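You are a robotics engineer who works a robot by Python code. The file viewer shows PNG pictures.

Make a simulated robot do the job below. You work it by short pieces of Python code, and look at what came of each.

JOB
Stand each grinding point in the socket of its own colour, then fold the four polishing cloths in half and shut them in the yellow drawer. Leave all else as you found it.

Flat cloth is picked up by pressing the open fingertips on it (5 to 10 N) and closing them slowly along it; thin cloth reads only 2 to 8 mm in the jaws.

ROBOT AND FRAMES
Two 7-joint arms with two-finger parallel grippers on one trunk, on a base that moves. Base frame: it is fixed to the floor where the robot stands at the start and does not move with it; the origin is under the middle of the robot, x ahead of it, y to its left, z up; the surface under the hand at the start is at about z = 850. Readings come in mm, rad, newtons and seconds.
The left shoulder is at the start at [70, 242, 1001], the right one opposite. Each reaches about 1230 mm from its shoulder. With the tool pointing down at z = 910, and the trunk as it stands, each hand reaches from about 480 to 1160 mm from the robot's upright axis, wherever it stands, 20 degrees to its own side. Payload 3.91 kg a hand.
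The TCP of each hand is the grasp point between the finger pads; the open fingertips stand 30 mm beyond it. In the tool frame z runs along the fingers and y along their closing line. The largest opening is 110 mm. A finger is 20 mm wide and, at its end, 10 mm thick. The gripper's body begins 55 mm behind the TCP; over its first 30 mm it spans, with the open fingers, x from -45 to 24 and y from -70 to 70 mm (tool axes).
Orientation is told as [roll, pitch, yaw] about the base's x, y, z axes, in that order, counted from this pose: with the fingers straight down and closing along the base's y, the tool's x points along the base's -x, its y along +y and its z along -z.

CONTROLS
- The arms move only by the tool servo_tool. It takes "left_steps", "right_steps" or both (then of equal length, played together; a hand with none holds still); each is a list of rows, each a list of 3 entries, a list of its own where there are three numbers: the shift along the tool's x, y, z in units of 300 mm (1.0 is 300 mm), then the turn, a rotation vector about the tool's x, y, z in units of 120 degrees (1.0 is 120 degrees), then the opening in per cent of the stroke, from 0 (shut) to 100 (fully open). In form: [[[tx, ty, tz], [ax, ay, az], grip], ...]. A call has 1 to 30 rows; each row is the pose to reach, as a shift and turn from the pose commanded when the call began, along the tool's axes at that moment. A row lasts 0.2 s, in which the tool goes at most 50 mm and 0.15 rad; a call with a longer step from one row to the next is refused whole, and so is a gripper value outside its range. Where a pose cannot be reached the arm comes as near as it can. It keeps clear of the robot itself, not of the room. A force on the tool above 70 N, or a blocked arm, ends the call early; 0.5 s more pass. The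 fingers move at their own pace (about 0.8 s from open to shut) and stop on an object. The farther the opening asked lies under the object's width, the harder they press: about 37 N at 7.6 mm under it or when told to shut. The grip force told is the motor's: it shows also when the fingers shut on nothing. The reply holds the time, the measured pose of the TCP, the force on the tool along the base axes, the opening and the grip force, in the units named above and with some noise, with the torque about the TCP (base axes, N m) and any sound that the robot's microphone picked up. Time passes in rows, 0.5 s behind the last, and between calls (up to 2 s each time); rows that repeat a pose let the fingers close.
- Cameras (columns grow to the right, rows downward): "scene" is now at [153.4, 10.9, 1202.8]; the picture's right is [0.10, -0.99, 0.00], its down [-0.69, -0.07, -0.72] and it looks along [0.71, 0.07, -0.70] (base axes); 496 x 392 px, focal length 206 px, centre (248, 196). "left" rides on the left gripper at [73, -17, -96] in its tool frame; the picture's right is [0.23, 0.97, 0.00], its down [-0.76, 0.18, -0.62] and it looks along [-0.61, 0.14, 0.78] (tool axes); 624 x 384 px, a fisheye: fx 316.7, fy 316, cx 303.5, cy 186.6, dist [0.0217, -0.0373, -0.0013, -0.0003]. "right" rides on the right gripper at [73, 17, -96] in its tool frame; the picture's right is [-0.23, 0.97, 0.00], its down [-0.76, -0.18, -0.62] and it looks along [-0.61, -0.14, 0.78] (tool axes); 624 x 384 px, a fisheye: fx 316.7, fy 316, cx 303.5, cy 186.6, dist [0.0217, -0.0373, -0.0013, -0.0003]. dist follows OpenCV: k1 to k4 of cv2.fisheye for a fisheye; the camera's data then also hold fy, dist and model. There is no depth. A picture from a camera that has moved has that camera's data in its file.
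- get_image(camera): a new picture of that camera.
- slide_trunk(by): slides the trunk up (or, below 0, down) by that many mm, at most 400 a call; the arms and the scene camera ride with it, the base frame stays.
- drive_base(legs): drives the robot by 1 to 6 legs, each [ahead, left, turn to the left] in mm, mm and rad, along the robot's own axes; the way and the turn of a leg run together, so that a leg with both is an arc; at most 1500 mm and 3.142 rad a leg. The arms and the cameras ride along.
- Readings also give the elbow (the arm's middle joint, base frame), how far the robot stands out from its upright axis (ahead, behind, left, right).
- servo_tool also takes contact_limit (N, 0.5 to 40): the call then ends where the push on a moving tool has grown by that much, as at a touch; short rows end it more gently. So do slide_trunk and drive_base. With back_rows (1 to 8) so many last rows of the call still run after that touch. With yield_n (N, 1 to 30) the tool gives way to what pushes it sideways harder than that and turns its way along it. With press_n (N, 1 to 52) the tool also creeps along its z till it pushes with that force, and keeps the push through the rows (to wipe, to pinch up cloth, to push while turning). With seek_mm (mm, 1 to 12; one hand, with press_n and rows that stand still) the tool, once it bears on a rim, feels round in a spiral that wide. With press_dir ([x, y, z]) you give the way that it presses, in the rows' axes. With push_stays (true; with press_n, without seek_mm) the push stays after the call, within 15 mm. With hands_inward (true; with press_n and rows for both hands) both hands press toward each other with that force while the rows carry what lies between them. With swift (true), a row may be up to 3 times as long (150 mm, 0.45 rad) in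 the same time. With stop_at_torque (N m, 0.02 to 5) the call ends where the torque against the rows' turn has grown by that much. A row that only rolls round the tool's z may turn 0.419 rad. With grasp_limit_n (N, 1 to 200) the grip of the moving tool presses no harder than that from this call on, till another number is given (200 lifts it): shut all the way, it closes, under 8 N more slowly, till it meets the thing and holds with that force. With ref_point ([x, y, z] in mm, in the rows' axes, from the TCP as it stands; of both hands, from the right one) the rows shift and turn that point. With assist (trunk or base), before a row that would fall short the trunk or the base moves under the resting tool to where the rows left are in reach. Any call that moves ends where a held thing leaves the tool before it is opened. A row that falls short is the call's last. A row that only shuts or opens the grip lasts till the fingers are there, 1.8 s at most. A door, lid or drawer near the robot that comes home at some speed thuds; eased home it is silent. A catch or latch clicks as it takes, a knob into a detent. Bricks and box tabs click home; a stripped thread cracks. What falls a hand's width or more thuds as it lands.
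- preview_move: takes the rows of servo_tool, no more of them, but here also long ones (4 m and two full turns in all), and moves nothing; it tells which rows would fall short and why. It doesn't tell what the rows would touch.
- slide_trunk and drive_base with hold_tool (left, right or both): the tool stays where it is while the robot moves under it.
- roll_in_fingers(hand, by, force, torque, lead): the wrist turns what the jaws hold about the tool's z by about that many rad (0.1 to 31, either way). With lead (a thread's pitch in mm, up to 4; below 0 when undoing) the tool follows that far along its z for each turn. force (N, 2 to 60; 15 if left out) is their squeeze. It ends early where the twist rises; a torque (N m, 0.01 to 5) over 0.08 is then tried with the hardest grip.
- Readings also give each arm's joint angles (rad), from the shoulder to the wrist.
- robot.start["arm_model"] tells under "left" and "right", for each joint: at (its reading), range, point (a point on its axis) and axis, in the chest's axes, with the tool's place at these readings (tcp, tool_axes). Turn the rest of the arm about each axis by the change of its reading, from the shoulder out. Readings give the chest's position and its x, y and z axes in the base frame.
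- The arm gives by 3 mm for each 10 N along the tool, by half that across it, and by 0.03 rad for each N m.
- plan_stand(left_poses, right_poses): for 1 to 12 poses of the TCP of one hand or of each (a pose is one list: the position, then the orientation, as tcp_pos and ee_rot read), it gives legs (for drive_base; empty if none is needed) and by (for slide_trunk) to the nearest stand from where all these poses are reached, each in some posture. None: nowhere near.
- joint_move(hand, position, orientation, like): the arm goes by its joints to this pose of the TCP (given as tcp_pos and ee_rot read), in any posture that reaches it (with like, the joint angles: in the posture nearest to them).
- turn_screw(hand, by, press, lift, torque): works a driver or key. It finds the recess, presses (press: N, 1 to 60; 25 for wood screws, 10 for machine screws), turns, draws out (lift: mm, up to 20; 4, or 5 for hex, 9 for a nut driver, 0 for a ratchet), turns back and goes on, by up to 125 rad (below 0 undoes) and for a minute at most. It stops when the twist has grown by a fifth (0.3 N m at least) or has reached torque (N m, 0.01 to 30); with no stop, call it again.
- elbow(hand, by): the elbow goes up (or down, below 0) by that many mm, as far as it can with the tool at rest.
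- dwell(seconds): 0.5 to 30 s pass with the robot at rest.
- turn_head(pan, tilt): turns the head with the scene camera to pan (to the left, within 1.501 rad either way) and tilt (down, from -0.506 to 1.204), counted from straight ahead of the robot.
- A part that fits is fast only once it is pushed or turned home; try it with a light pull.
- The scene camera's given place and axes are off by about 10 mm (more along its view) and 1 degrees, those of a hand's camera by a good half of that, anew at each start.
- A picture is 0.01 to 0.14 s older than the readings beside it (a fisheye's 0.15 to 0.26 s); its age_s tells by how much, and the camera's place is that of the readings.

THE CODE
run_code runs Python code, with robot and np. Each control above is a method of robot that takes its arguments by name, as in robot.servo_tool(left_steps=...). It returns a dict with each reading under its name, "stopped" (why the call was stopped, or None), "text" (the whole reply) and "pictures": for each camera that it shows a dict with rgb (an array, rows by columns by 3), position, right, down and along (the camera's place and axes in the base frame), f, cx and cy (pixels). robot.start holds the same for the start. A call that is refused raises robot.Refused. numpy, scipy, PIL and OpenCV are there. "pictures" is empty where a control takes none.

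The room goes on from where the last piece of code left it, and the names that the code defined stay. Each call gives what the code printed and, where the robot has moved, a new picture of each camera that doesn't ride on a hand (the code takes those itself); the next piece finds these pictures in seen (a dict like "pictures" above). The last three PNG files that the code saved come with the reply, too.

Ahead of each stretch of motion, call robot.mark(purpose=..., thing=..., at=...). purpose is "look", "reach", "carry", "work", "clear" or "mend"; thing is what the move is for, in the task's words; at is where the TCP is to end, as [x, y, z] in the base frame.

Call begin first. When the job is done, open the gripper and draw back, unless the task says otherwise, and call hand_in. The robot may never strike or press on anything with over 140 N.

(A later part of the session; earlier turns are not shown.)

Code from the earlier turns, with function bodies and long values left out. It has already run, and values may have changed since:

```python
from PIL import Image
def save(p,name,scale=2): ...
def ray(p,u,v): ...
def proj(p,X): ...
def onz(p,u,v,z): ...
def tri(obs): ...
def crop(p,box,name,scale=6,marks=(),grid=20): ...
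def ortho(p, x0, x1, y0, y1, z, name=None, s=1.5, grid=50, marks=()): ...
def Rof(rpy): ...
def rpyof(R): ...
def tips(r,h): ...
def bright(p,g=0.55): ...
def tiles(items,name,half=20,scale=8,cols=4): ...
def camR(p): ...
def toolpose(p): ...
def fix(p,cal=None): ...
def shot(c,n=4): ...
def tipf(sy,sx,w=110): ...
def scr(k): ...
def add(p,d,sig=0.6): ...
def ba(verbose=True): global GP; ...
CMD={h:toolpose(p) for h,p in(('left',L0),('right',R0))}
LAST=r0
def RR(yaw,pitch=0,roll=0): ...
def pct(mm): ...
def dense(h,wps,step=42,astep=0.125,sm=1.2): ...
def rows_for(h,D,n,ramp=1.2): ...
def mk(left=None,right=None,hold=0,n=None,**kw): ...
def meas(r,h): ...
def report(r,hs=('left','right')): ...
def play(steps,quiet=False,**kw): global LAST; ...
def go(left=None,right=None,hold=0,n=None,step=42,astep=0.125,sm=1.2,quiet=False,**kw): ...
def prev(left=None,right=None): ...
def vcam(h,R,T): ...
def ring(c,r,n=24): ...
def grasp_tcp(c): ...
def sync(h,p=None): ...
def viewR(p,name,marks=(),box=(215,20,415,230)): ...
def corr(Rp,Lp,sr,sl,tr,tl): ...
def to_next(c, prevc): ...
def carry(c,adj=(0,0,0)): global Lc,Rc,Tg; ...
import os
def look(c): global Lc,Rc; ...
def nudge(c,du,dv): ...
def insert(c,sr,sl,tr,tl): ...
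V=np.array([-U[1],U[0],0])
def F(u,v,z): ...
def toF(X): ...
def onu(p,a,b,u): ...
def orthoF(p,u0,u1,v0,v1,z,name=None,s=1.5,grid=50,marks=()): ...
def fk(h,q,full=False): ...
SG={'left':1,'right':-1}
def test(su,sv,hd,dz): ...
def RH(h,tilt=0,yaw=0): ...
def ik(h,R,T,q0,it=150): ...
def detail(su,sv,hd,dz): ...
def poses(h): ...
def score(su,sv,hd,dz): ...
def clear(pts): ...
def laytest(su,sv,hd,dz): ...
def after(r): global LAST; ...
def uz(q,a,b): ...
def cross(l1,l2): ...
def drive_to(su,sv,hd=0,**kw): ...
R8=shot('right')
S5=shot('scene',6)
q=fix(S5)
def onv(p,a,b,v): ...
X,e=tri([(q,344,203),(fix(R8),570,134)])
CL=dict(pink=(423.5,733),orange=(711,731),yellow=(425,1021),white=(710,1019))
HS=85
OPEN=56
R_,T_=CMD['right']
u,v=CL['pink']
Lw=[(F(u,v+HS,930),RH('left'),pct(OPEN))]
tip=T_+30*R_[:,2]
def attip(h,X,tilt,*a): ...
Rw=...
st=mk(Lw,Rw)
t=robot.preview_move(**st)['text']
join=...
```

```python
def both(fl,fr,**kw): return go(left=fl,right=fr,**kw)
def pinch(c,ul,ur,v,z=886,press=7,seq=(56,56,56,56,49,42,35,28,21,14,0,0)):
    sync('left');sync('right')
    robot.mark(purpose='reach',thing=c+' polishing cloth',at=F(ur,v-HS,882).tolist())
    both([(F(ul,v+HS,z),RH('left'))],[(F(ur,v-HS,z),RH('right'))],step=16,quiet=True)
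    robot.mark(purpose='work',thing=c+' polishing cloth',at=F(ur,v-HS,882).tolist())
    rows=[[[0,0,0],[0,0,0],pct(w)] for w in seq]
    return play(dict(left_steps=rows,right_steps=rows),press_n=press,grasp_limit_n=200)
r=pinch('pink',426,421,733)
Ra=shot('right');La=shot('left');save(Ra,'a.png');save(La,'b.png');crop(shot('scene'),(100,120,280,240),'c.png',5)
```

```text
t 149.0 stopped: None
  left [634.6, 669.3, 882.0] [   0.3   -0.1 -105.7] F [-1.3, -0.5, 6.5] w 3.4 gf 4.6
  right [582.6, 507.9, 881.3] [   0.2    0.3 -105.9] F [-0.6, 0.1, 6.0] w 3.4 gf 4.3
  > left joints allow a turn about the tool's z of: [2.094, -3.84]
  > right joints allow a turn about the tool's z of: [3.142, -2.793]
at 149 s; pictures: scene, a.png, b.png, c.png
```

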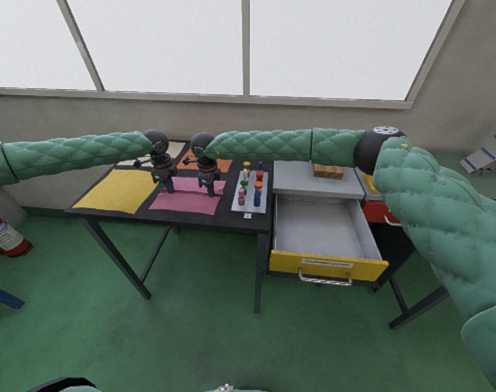

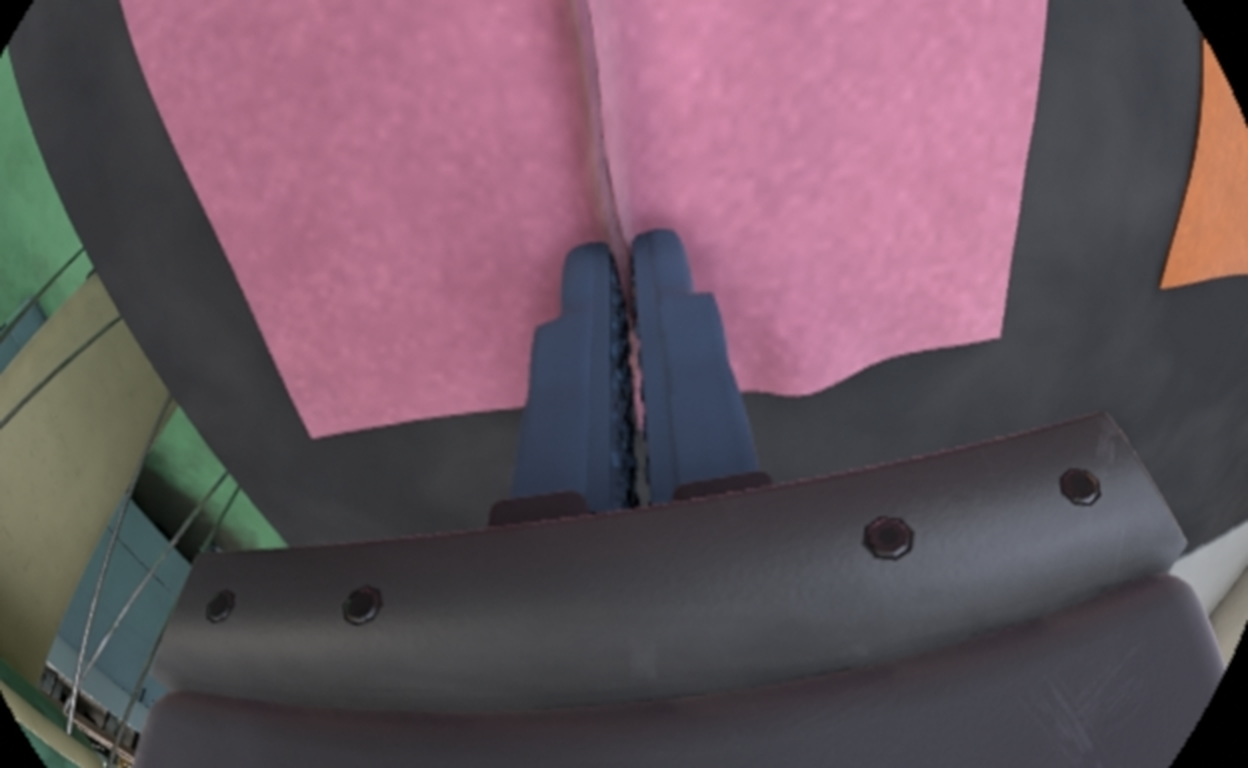

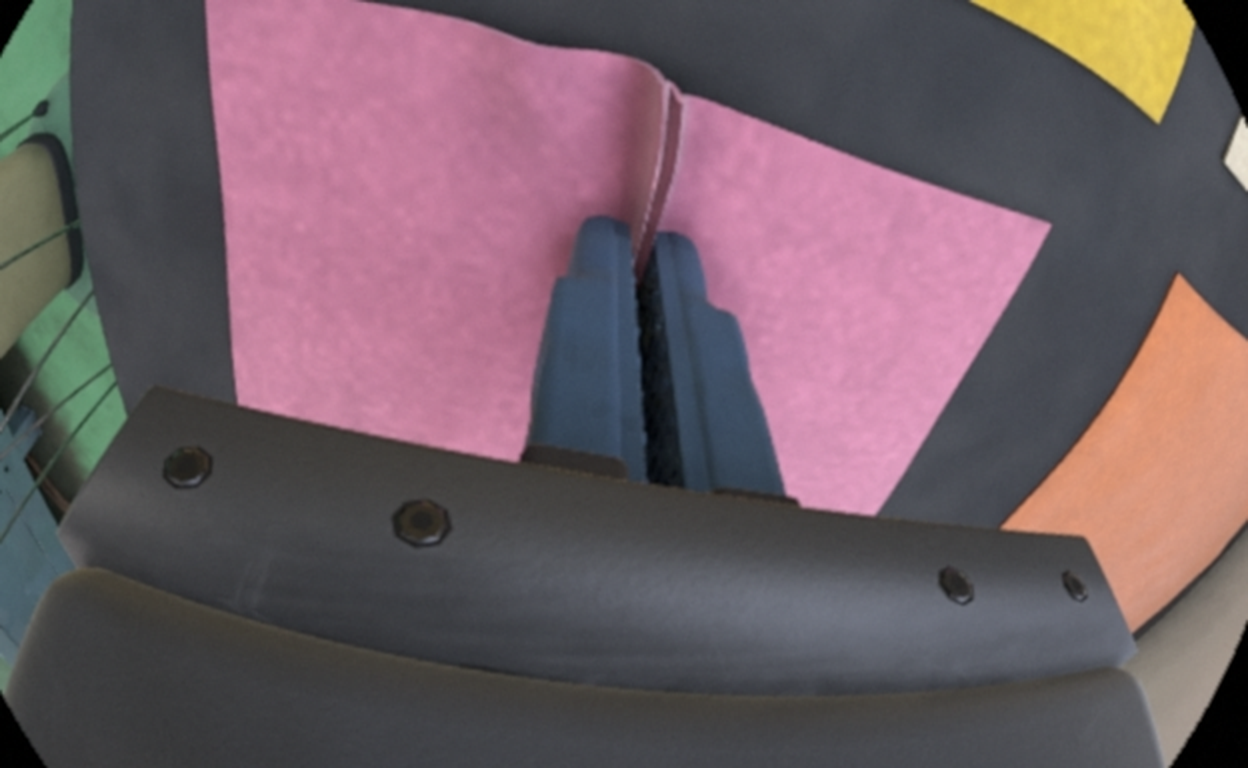

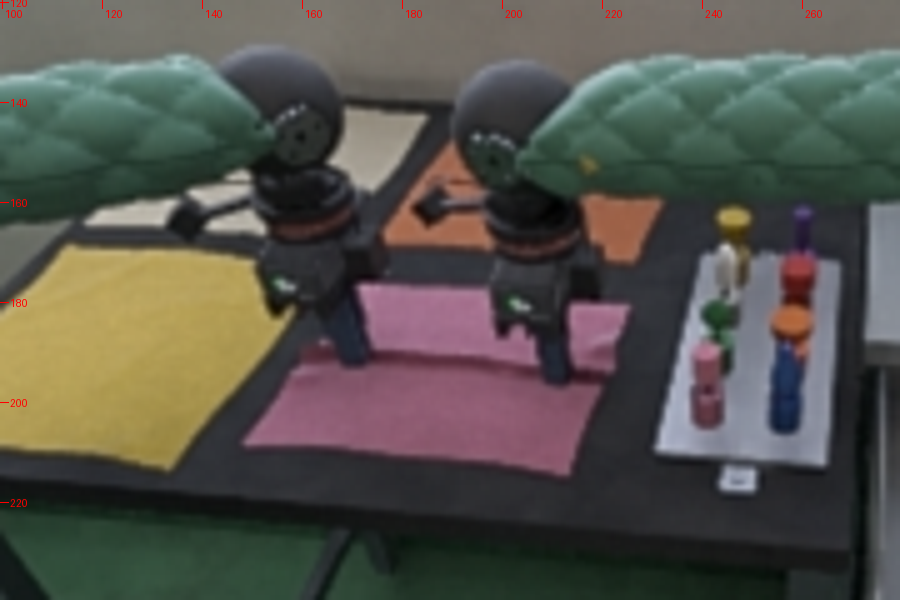

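```python
orthoF(fix(Ra),270,580,570,900,853,'/tmp/1.png',s=2,marks=[toF(LAST['right_tcp_pos'])]);orthoF(fix(La),270,580,570,900,853,'/tmp/2.png',s=2,marks=[toF(LAST['left_tcp_pos'])]);join('a.png')
print(toF(LAST['left_tcp_pos']),toF(LAST['right_tcp_pos']));print(LAST['text'])
```

```text
[426.96012997 817.54797866 882.        ] [421.16659977 648.07705193 881.3       ]
t: 149.0
left_tcp_pos: [634.6, 669.3, 882.0]
left_ee_rot: [0.005, -0.002, -1.845]
left_contact_force: [-1.3, -0.5, 6.5]
left_mean force: [-0.78, 0.16, 6.54]
left_torque: [0.0, 0.06, 0.01]
left_gripper_width: 3.4
left_gripper_force: 4.6
left_joint angles: [1.492, 1.072, -1.698, 1.819, 1.475, -1.381, -0.813]
left_elbow: [339.0, 1070.0, 1174.0]
right_tcp_pos: [582.6, 507.9, 881.3]
right_ee_rot: [0.004, 0.005, -1.848]
right_contact_force: [-0.6, 0.1, 6.0]
right_mean force: [0.72, 0.0, 6.66]
right_torque: [-0.03, 0.07, 0.01]
right_gripper_width: 3.4
right_gripper_force: 4.3
right_joint angles: [1.489, 0.101, -1.698, 1.482, -1.651, 1.419, -0.173]
right_elbow: [322.0, 78.0, 1152.0]
left joints allow a turn about the tool's z of: [2.094, -3.84]
right joints allow a turn about the tool's z of: [3.142, -2.793]
trunk travel left (down, up): [-646.0, 294.0]
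robot x, y, heading: [-194.2, 490.1, -0.268]
stands out: [810.0, 270.0, 790.0, 330.0]
chest position: [-183.6, 493.6, 1200.6]
chest axes: [[0.9635, -0.2677, -0.0091], [0.2677, 0.9635, -0.0038], [0.0098, 0.0012, 1.0]]
head pan, tilt: [0.101, 0.719]
at 149 s; pictures: a.png
```

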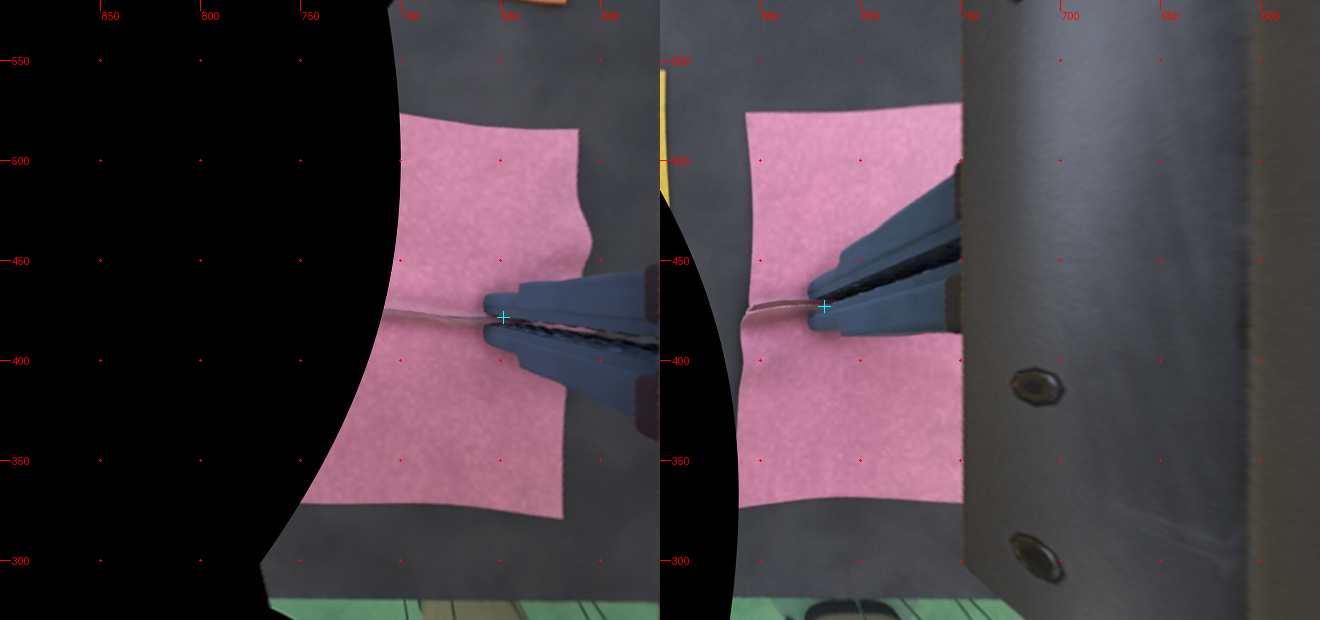

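```python
def pair(wps,**kw):
    # waypoints of the point midway between the two fingertip pairs: (u,v,z,tilt[,grip[,step]])
    W={h:[attip(h,F(w[0],w[1]+SG[h]*HS,w[2]),w[3],*w[4:]) for w in wps] for h in('left','right')}
    return W
robot.mark(purpose='work',thing='pink polishing cloth',at=F(423.5,733-HS,1060).tolist())
W=pair([(423.5,733,1030,0)]);go(**W,step=24)
Ra=shot('right');La=shot('left');Sa=shot('scene',6);save(Ra,'a.png');save(La,'b.png');crop(Sa,(100,70,280,240),'c.png',5)
```

```text
t 152.0 stopped: None
  left [631.6, 669.9, 1056.9] [  -0.2    0.3 -106.1] F [-0.3, -0.8, 0.0] w 3.2 gf 3.6
  right [585.5, 506.5, 1057.4] [  -0.5   -0.4 -105.9] F [0.6, 0.8, -0.2] w 3.4 gf 3.8
  > left joints allow a turn about the tool's z of: [2.094, -3.84]
  > right joints allow a turn about the tool's z of: [3.142, -2.793]
at 153 s; pictures: scene, a.png, b.png, c.png
```

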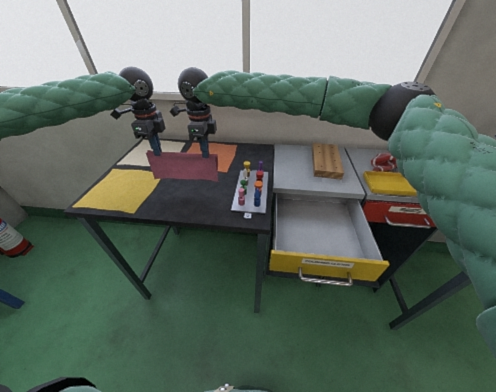

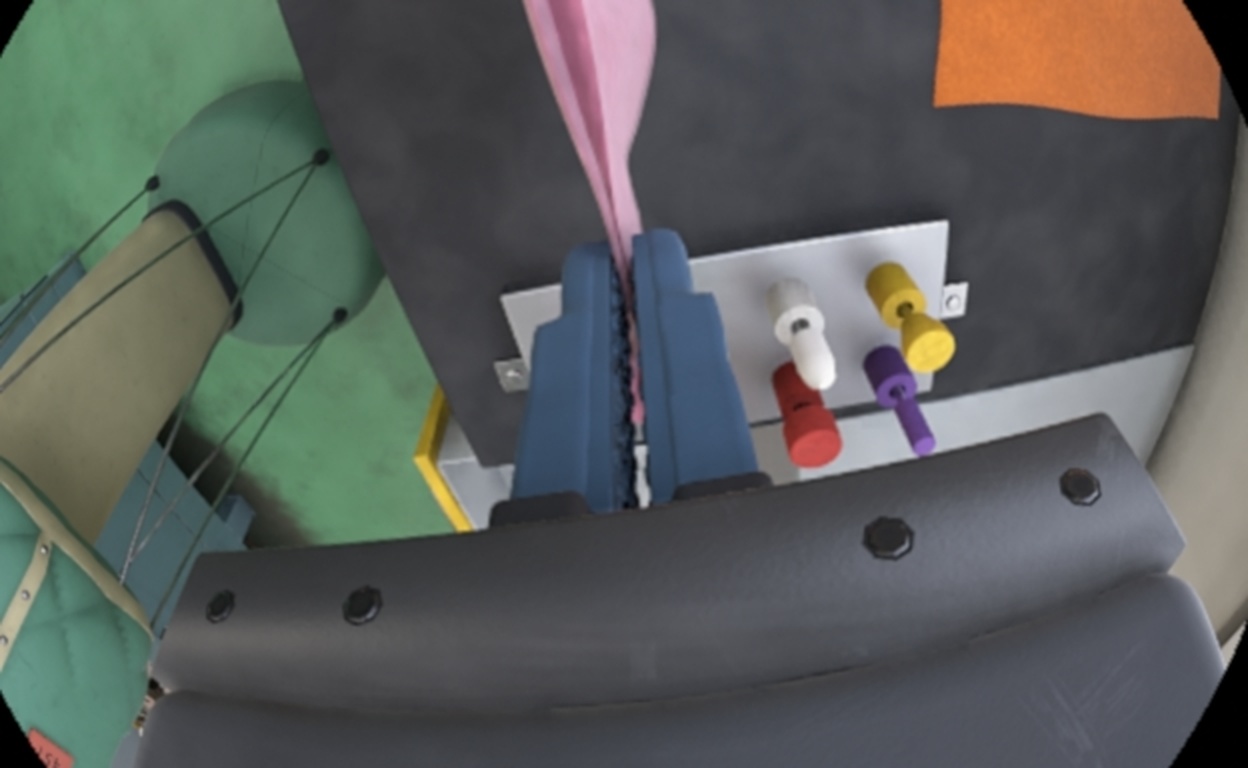

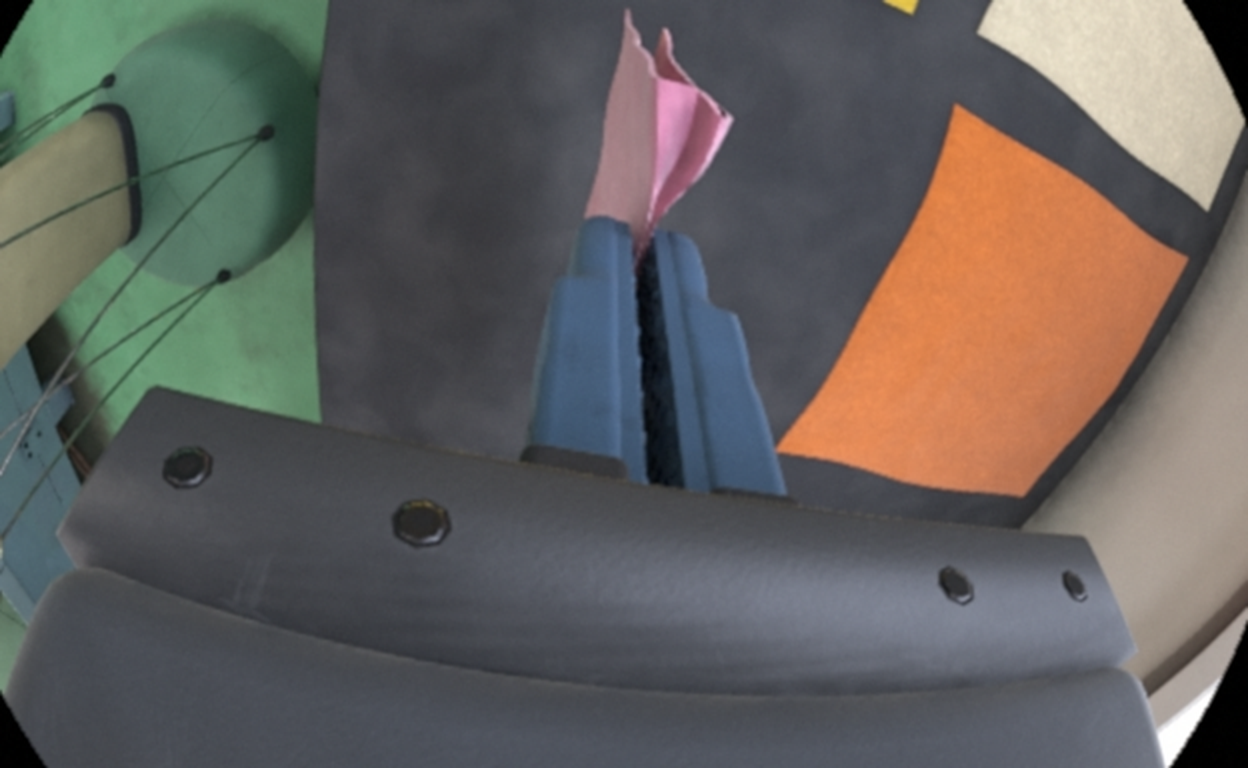

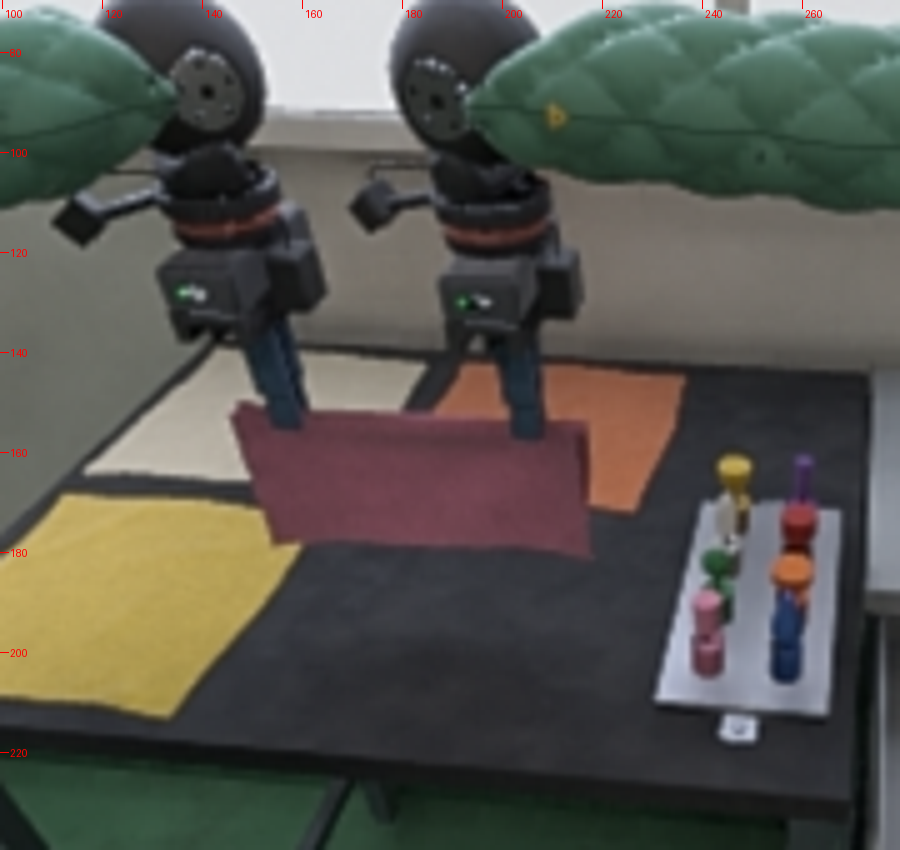

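```python
q=fix(Sa)
print([toF(onu(q,*uv,421)).round().tolist() for uv in((154,178.5),(217.5,180.5),(146.5,150),(216.5,153.5),(185,152))])
print(toF(tri([(q,154,178.5),(fix(La),314,5)])[0]).round(),tri([(q,154,178.5),(fix(La),314,5)])[1])
VD=214
W=pair([(415,700,1075,0),(400,560,1085,0),(395,330,1085,0),(400,VD,1040,0),(405,VD,870,0)])
st=mk(**W,step=36);print(len(st['left_steps']),robot.preview_move(**st)['text'])
```

```text
[[421.0, 867.0, 915.0], [421.0, 616.0, 926.0], [421.0, 853.0, 1041.0], [421.0, 607.0, 1041.0], [421.0, 716.0, 1041.0]]
[414. 861. 922.] [array([ 0.3, -0.1]), array([-0.6, -1.2])]
22 every row is in reach
at 153 s; pictures: scene
```

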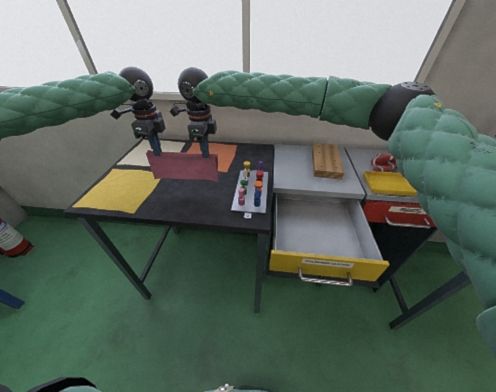

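```python
print('left camera extremes',[ (toF(onu(q,*uv,406))-toF(LAST['left_tcp_pos'])).round().tolist() for uv in((110.3,114),(116.5,118.5),(115,108))])
print('right body',[ (toF(onu(q,*uv,423))-toF(LAST['right_tcp_pos'])).round().tolist() for uv in((216,122),(215,132))])
VD=203
W=pair([(415,700,1075,0),(405,560,1085,0),(410,320,1085,0),(430,VD,1030,0),(462,VD,875,0,None,28)])
st=mk(**W,step=36);t=robot.preview_move(**st)['text'];print(t)
if t.startswith('every'):
    robot.mark(purpose='carry',thing='pink polishing cloth',at=F(462,VD-HS,905).tolist())
    play(st);print(toF(LAST['left_elbow']),toF(LAST['right_elbow']))
    Ra=shot('right');La=shot('left');Sb=shot('scene',6);save(Ra,'a.png');save(La,'b.png');crop(Sb,(220,120,420,290),'c.png',5)
```

```text
left camera extremes [[-18.0, 98.0, 111.0], [-18.0, 84.0, 98.0], [-18.0, 74.0, 129.0]]
right body [[-1.0, -50.0, 92.0], [-1.0, -44.0, 60.0]]
every row is in reach
t 158.4 stopped: None
  left [524.2, 150.1, 906.3] [   0.1   -0.1 -105.9] F [-0.2, -0.9, 0.1] w 3.2 gf 3.2
  right [476.4, -13.6, 903.2] [  -0.5   -0.2 -105.9] F [0.5, 1.1, -0.2] w 3.4 gf 4.0
  > left joints allow a turn about the tool's z of: [2.618, -3.316]
  > right joints allow a turn about the tool's z of: [3.665, -2.269]
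[ 279.44141198  756.49818061 1176.        ] [ 102.42470973 -231.80849604 1167.        ]
at 159 s; pictures: scene, a.png, b.png, c.png
```

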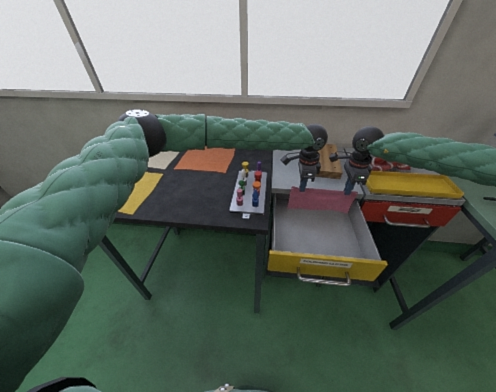

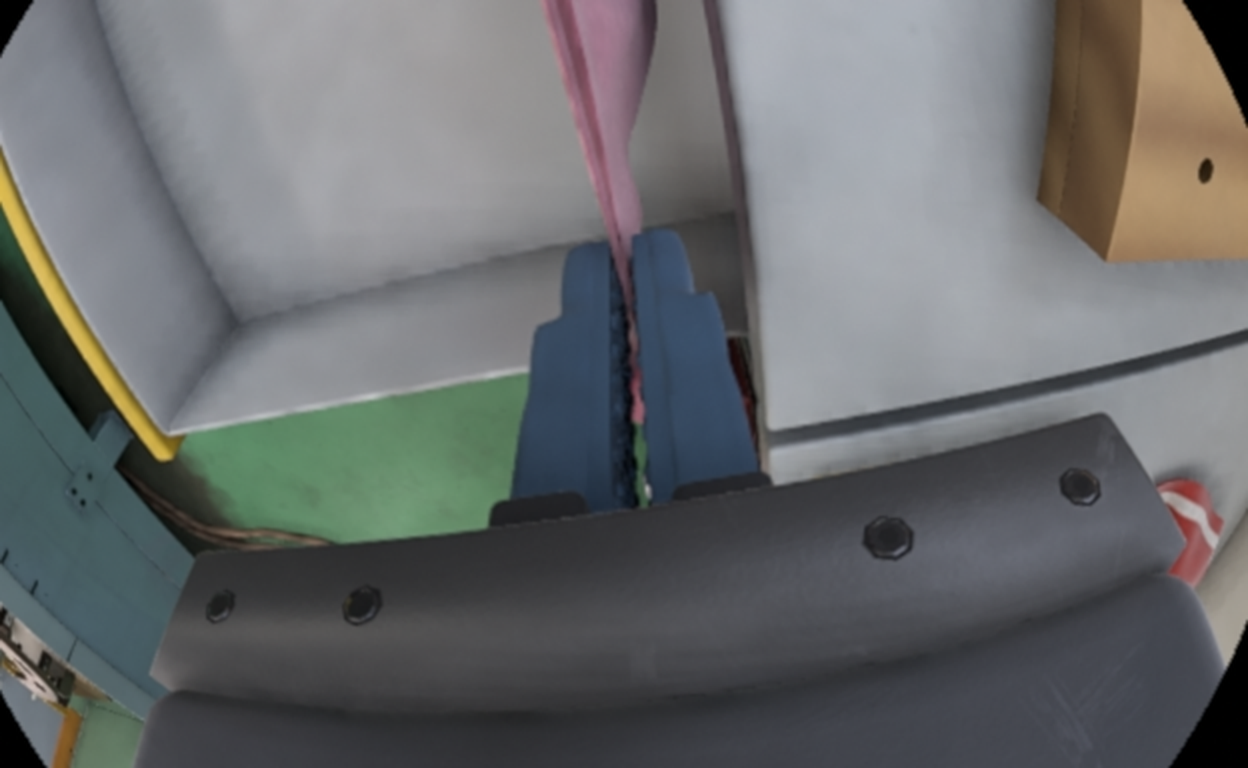

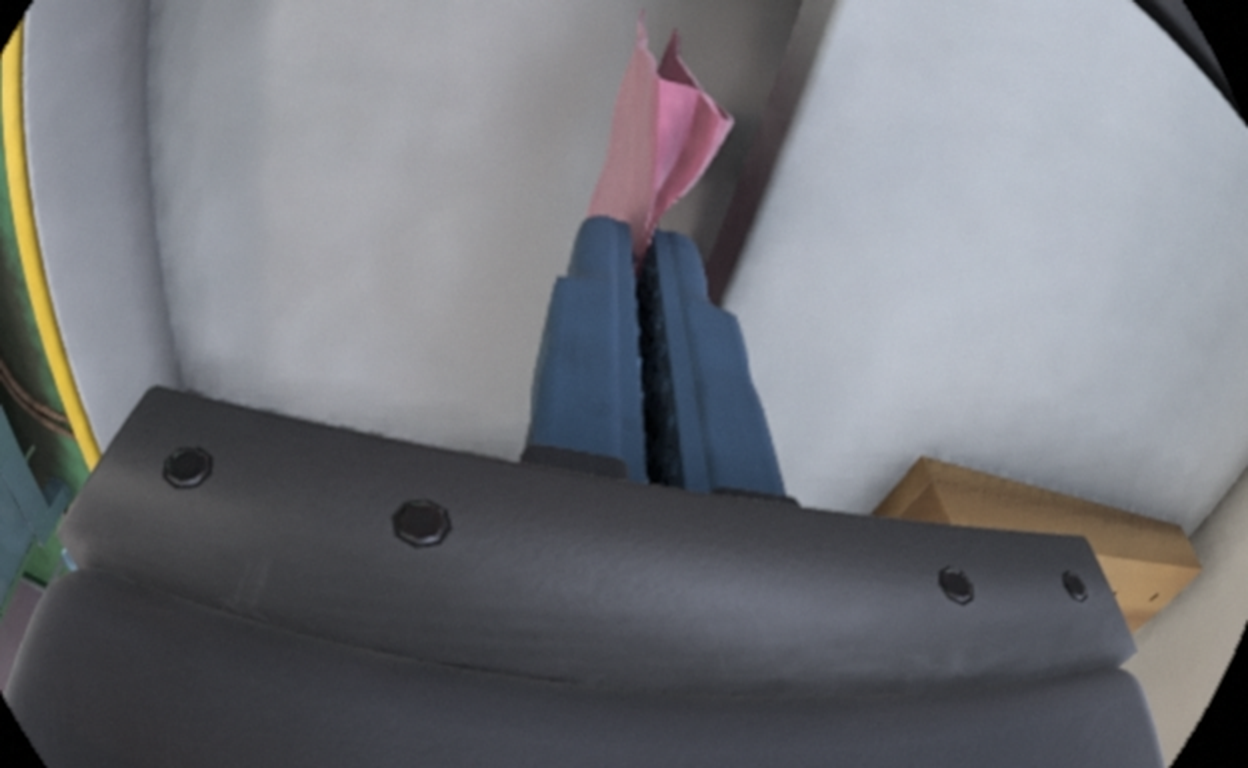

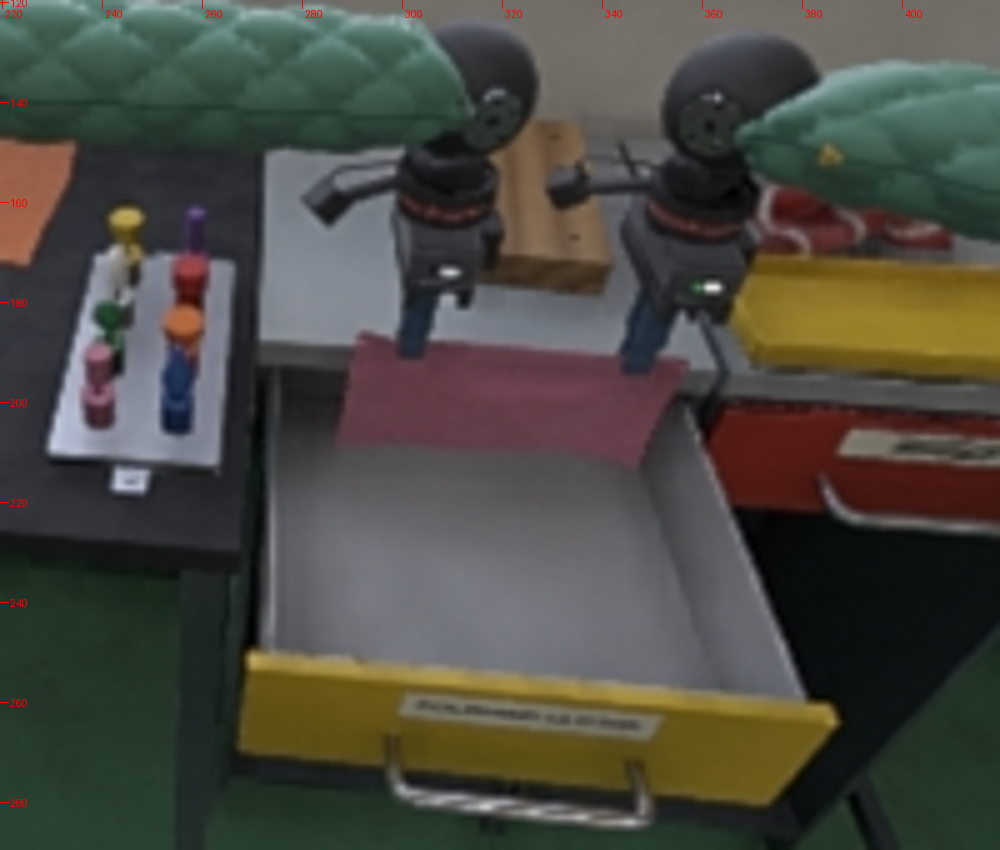

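```python
qr,ql,qs=fix(Ra),fix(La),fix(Sb)
X,e=tri([(qr,86,215.5),(qs,380.3,259.3)]);Xt=toF(X);print('inner top corner',Xt.round(1),e)
for z in(710,715,720,725,730):print(z,toF(onz(qr,118.5,161,z)).round(),toF(onz(qr,366,106,z)).round(),toF(onz(qs,362.5,256,z)).round(),toF(onz(ql,75,75,z)).round())
print('cab corner',toF(onz(qr,384,215,852)).round(),toF(onz(ql,363,152,852)).round())
print(toF(LAST['left_tcp_pos']),toF(LAST['right_tcp_pos']))
print([toF(onu(qs,*uv,460)).round().tolist() for uv in((287,208),(347,213),(291.5,186.5),(356.5,191.5))])
```

```text
inner top corner [217.6  51.4 810.4] [array([0.1, 0.6]), array([-0.2,  0. ])]
710 [206.  51. 710.] [503.  48. 710.] [291.  49. 710.] [213. 220. 710.]
715 [211.  54. 715.] [503.  51. 715.] [288.  51. 715.] [217. 222. 715.]
720 [216.  56. 720.] [502.  53. 720.] [284.  54. 720.] [221. 225. 720.]
725 [220.  58. 725.] [501.  56. 725.] [281.  57. 725.] [225. 227. 725.]
730 [225.  61. 730.] [501.  58. 730.] [278.  59. 730.] [229. 229. 730.]
cab corner [492.  39. 852.] [496. 268. 852.]
[463.02351574 287.966793   906.3       ] [461.89940524 117.43448998 903.2       ]
[[460.0, 331.0, 768.0], [460.0, 81.0, 763.0], [460.0, 328.0, 889.0], [460.0, 82.0, 883.0]]
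at 159 s; pictures: none, as the robot has not moved
```

```python
def lay(c,dz=0,uh=466,uend=358,zend=733):
    sync('left');sync('right')
    W=pair([(uh,VD,838+dz,2),(uh-22,VD,812+dz,8),(uh-52,VD,784+dz,14),(uh-80,VD,757+dz,20),(uend,VD,zend+dz,24)])
    st=mk(**W,step=15,sm=1.0);t=robot.preview_move(**st)['text'];print(t)
    if t.startswith('every'):
        robot.mark(purpose='carry',thing=c+' polishing cloth',at=W['right'][-1][0].tolist())
        play(st);print(toF(LAST['left_elbow']),toF(LAST['right_elbow']))
def views(box=(220,120,420,290)):
    global Ra,La,Sa
    Ra=shot('right');La=shot('left');Sa=shot('scene',6);save(Ra,'a.png');save(La,'b.png');crop(Sa,box,'c.png',5)
lay('pink');views()
```

```text
every row is in reach
t 162.0 stopped: None
  left [410.8, 182.0, 760.3] [  24.     0.1 -105.8] F [-0.4, 0.9, -0.2] w 3.2 gf 4.3
  right [366.0, 18.8, 760.5] [  23.9    0.3 -106. ] F [0.3, 0.0, -0.2] w 3.2 gf 3.3
  > left joints allow a turn about the tool's z of: [3.665, -3.84]
  > right joints allow a turn about the tool's z of: [4.363, -2.967]
[ 271.33942672  759.38917263 1113.        ] [  15.29700108 -283.66177352 1104.        ]
at 162 s; pictures: scene, a.png, b.png, c.png
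```

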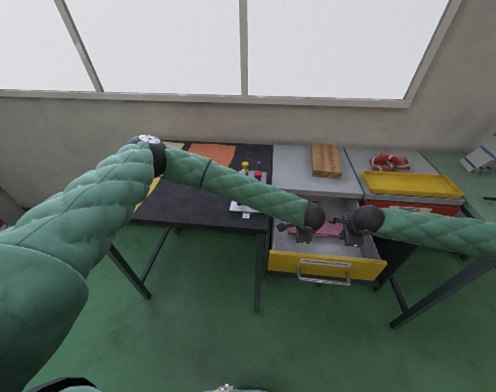

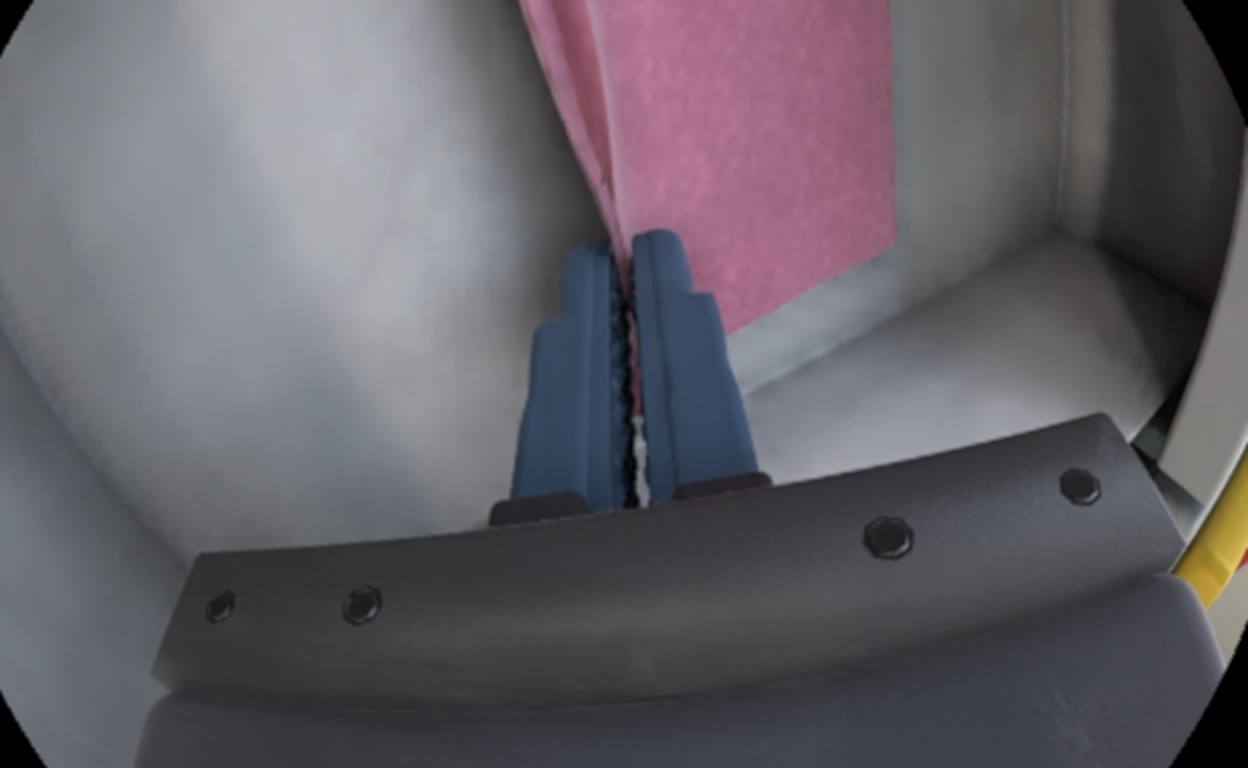

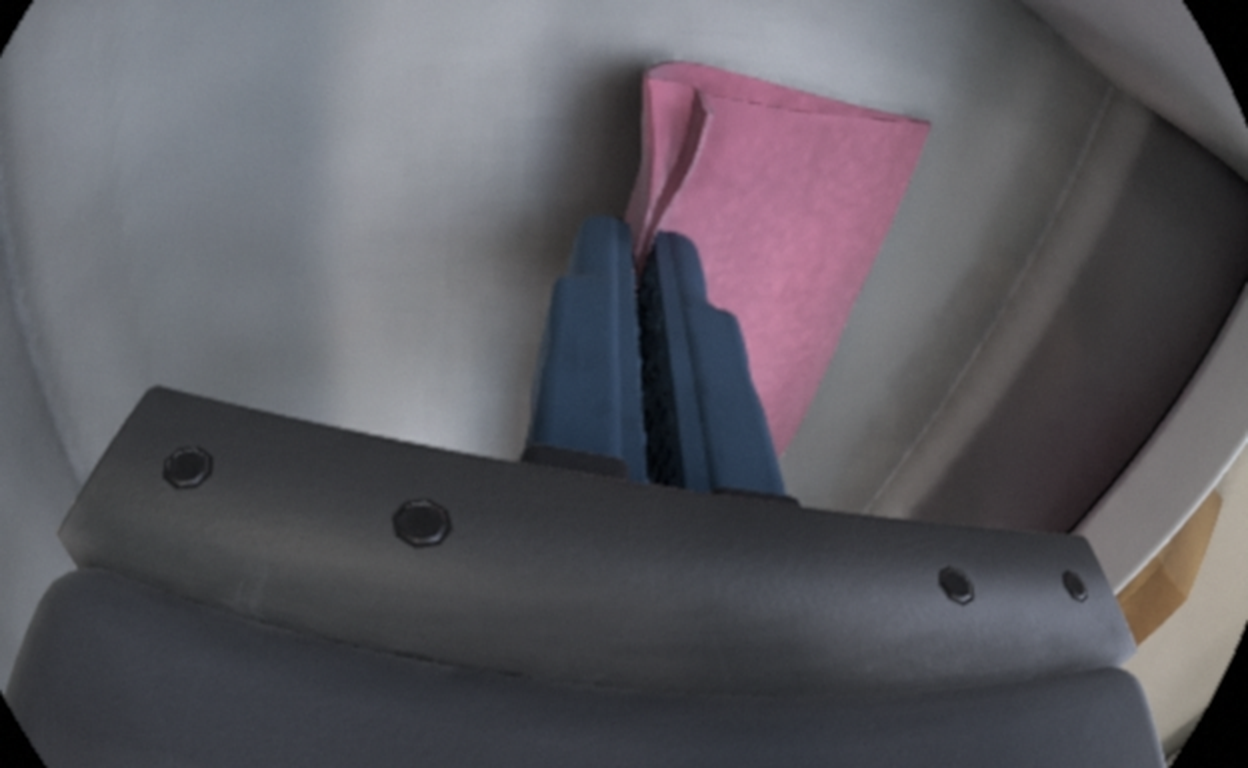

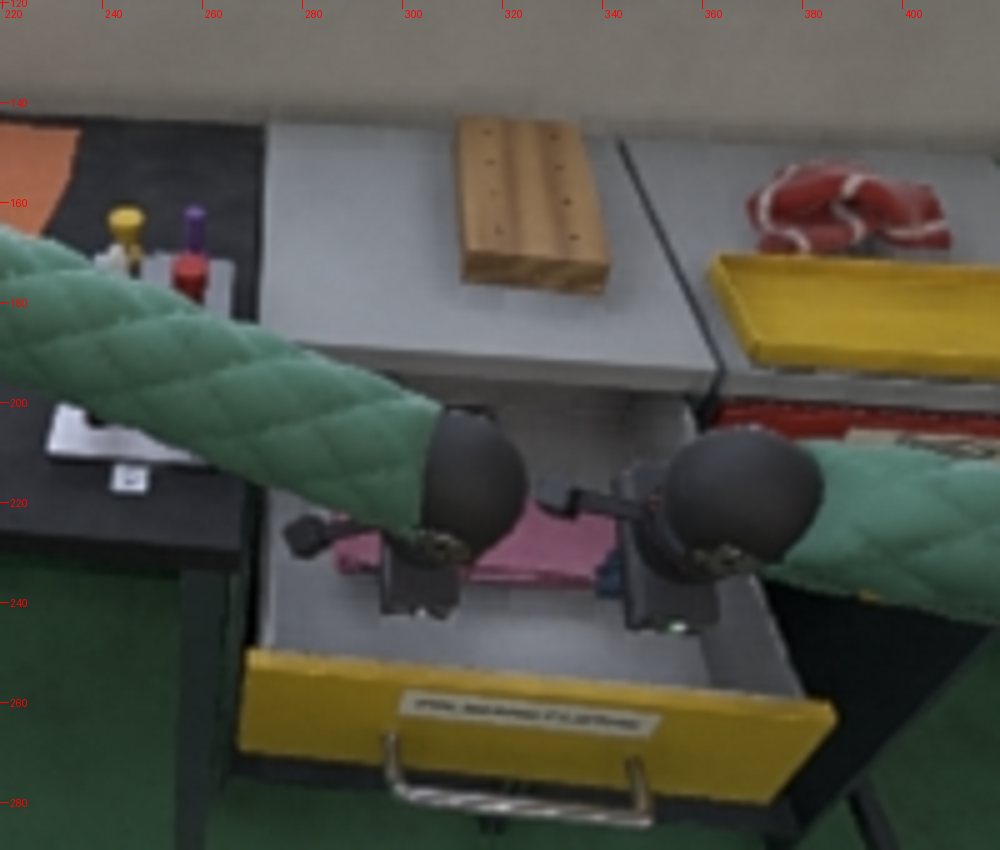

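```python
def release(c,dz=0,uend=358,zend=733):
    robot.mark(purpose='clear',thing=c+' polishing cloth',at=F(uend-10,VD-HS,880).tolist())
    go(**{h:[(CMD[h][1],CMD[h][0],pct(20))] for h in('left','right')},n=1,quiet=True)
    W=pair([(uend-10,VD,zend+dz+14,21,None,10),(uend-16,VD,zend+dz+50,12,None,22),(uend-5,VD,860,3,None,30)])
    go(**W,sm=0.8)
release('pink');views()
```

```text
t 164.8 stopped: None
  left [416.1, 180.9, 889.5] [   2.9   -0.2 -105.9] F [0.0, 0.3, 0.1] w 20.3 gf 0.0
  right [370.1, 17.3, 890.3] [   3.2    0.1 -106.1] F [0.4, 0.0, 0.0] w 20.3 gf 0.0
  > left joints allow a turn about the tool's z of: [2.967, -3.316]
  > right joints allow a turn about the tool's z of: [3.491, -2.443]
at 165 s; pictures: scene, a.png, b.png, c.png
```

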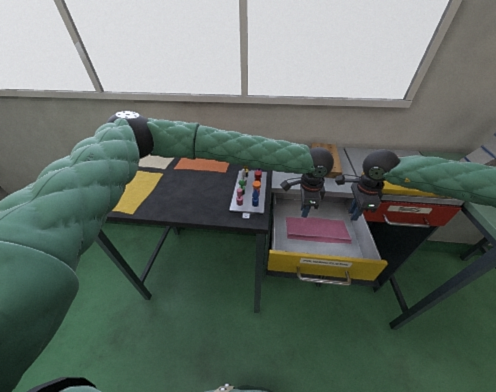

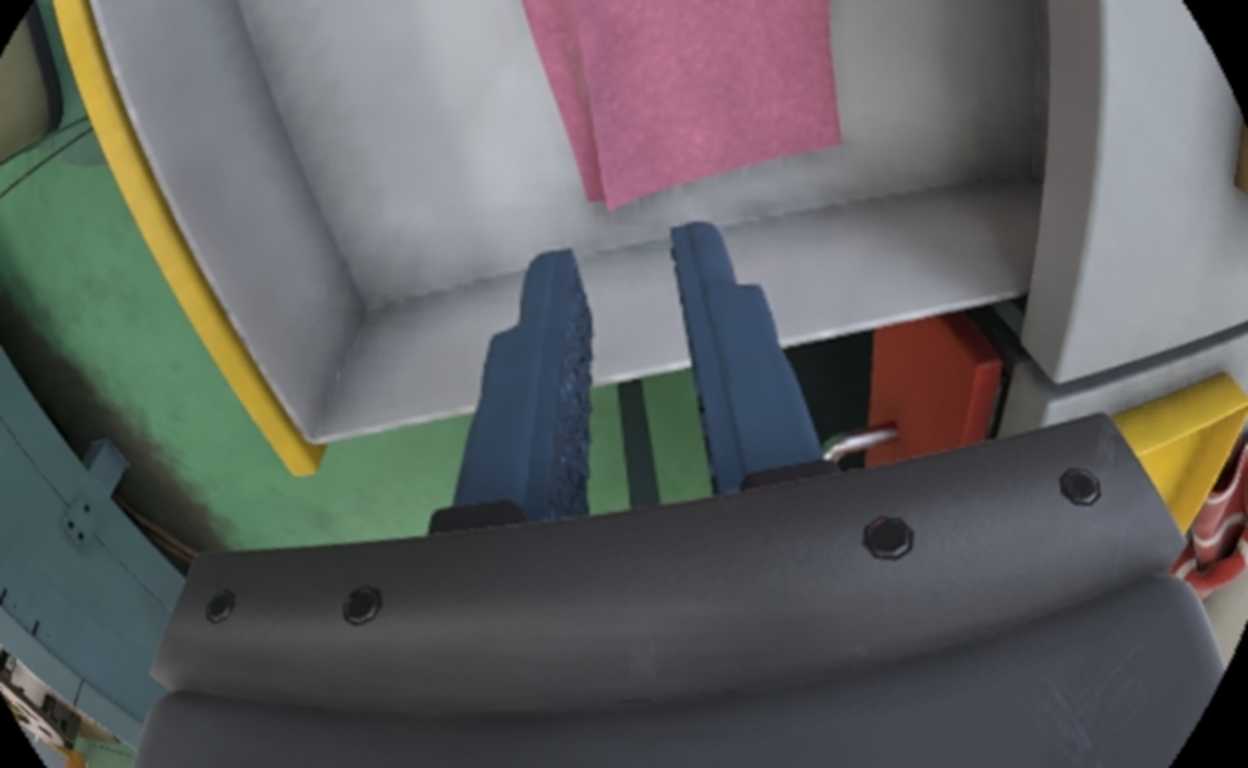

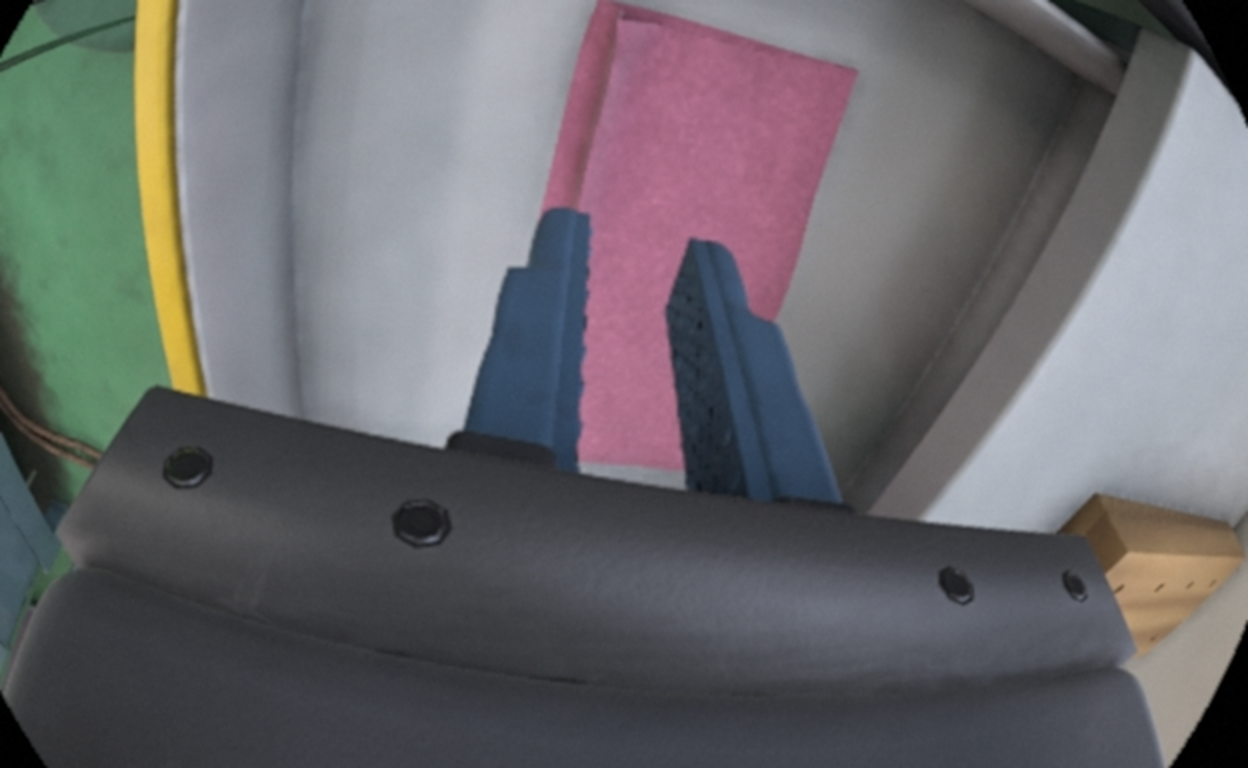

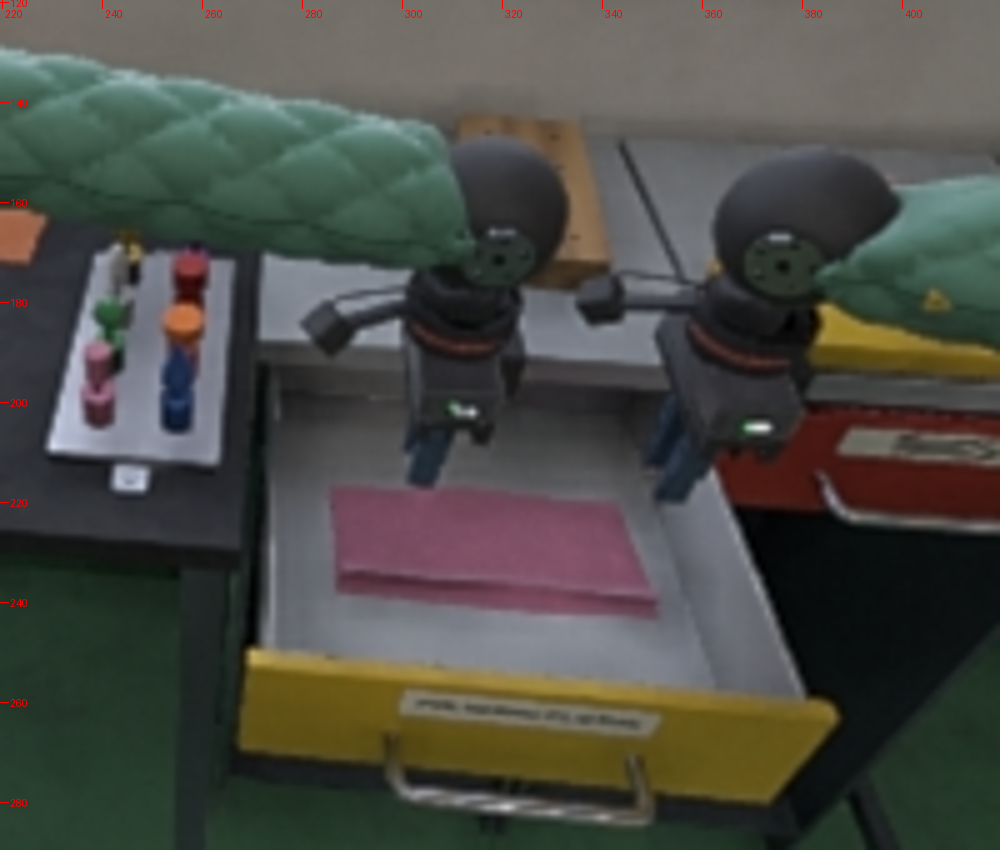

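```python
def drawerviews(z=721):
    for i,p in enumerate((Ra,La,Sa)): orthoF(fix(p),290,520,40,390,z,f'/tmp/{i+1}.png',s=1.5,grid=25)
    join('a.png',3)
drawerviews()
crop(La,(270,0,440,110),'b.png',7)
print(toF(tri([(fix(La),428.5,35.5),(fix(Sa),285.7,217)])[0]),toF(tri([(fix(La),310,7),(fix(Sa),287,233.5)])[0]),toF(tri([(fix(Ra),305,105),(fix(Sa),351,238)])[0]),toF(tri([(fix(Ra),420.5,72),(fix(Sa),343,220.5)])[0]))
```

```text
[456.9123793  330.56381557 712.24133127] [348.33960424 328.44654071 734.6843239 ] [347.47860866  83.5819387  739.10067937] [459.00128725  81.79854903 713.66816969]
at 165 s; pictures: a.png, b.png
```

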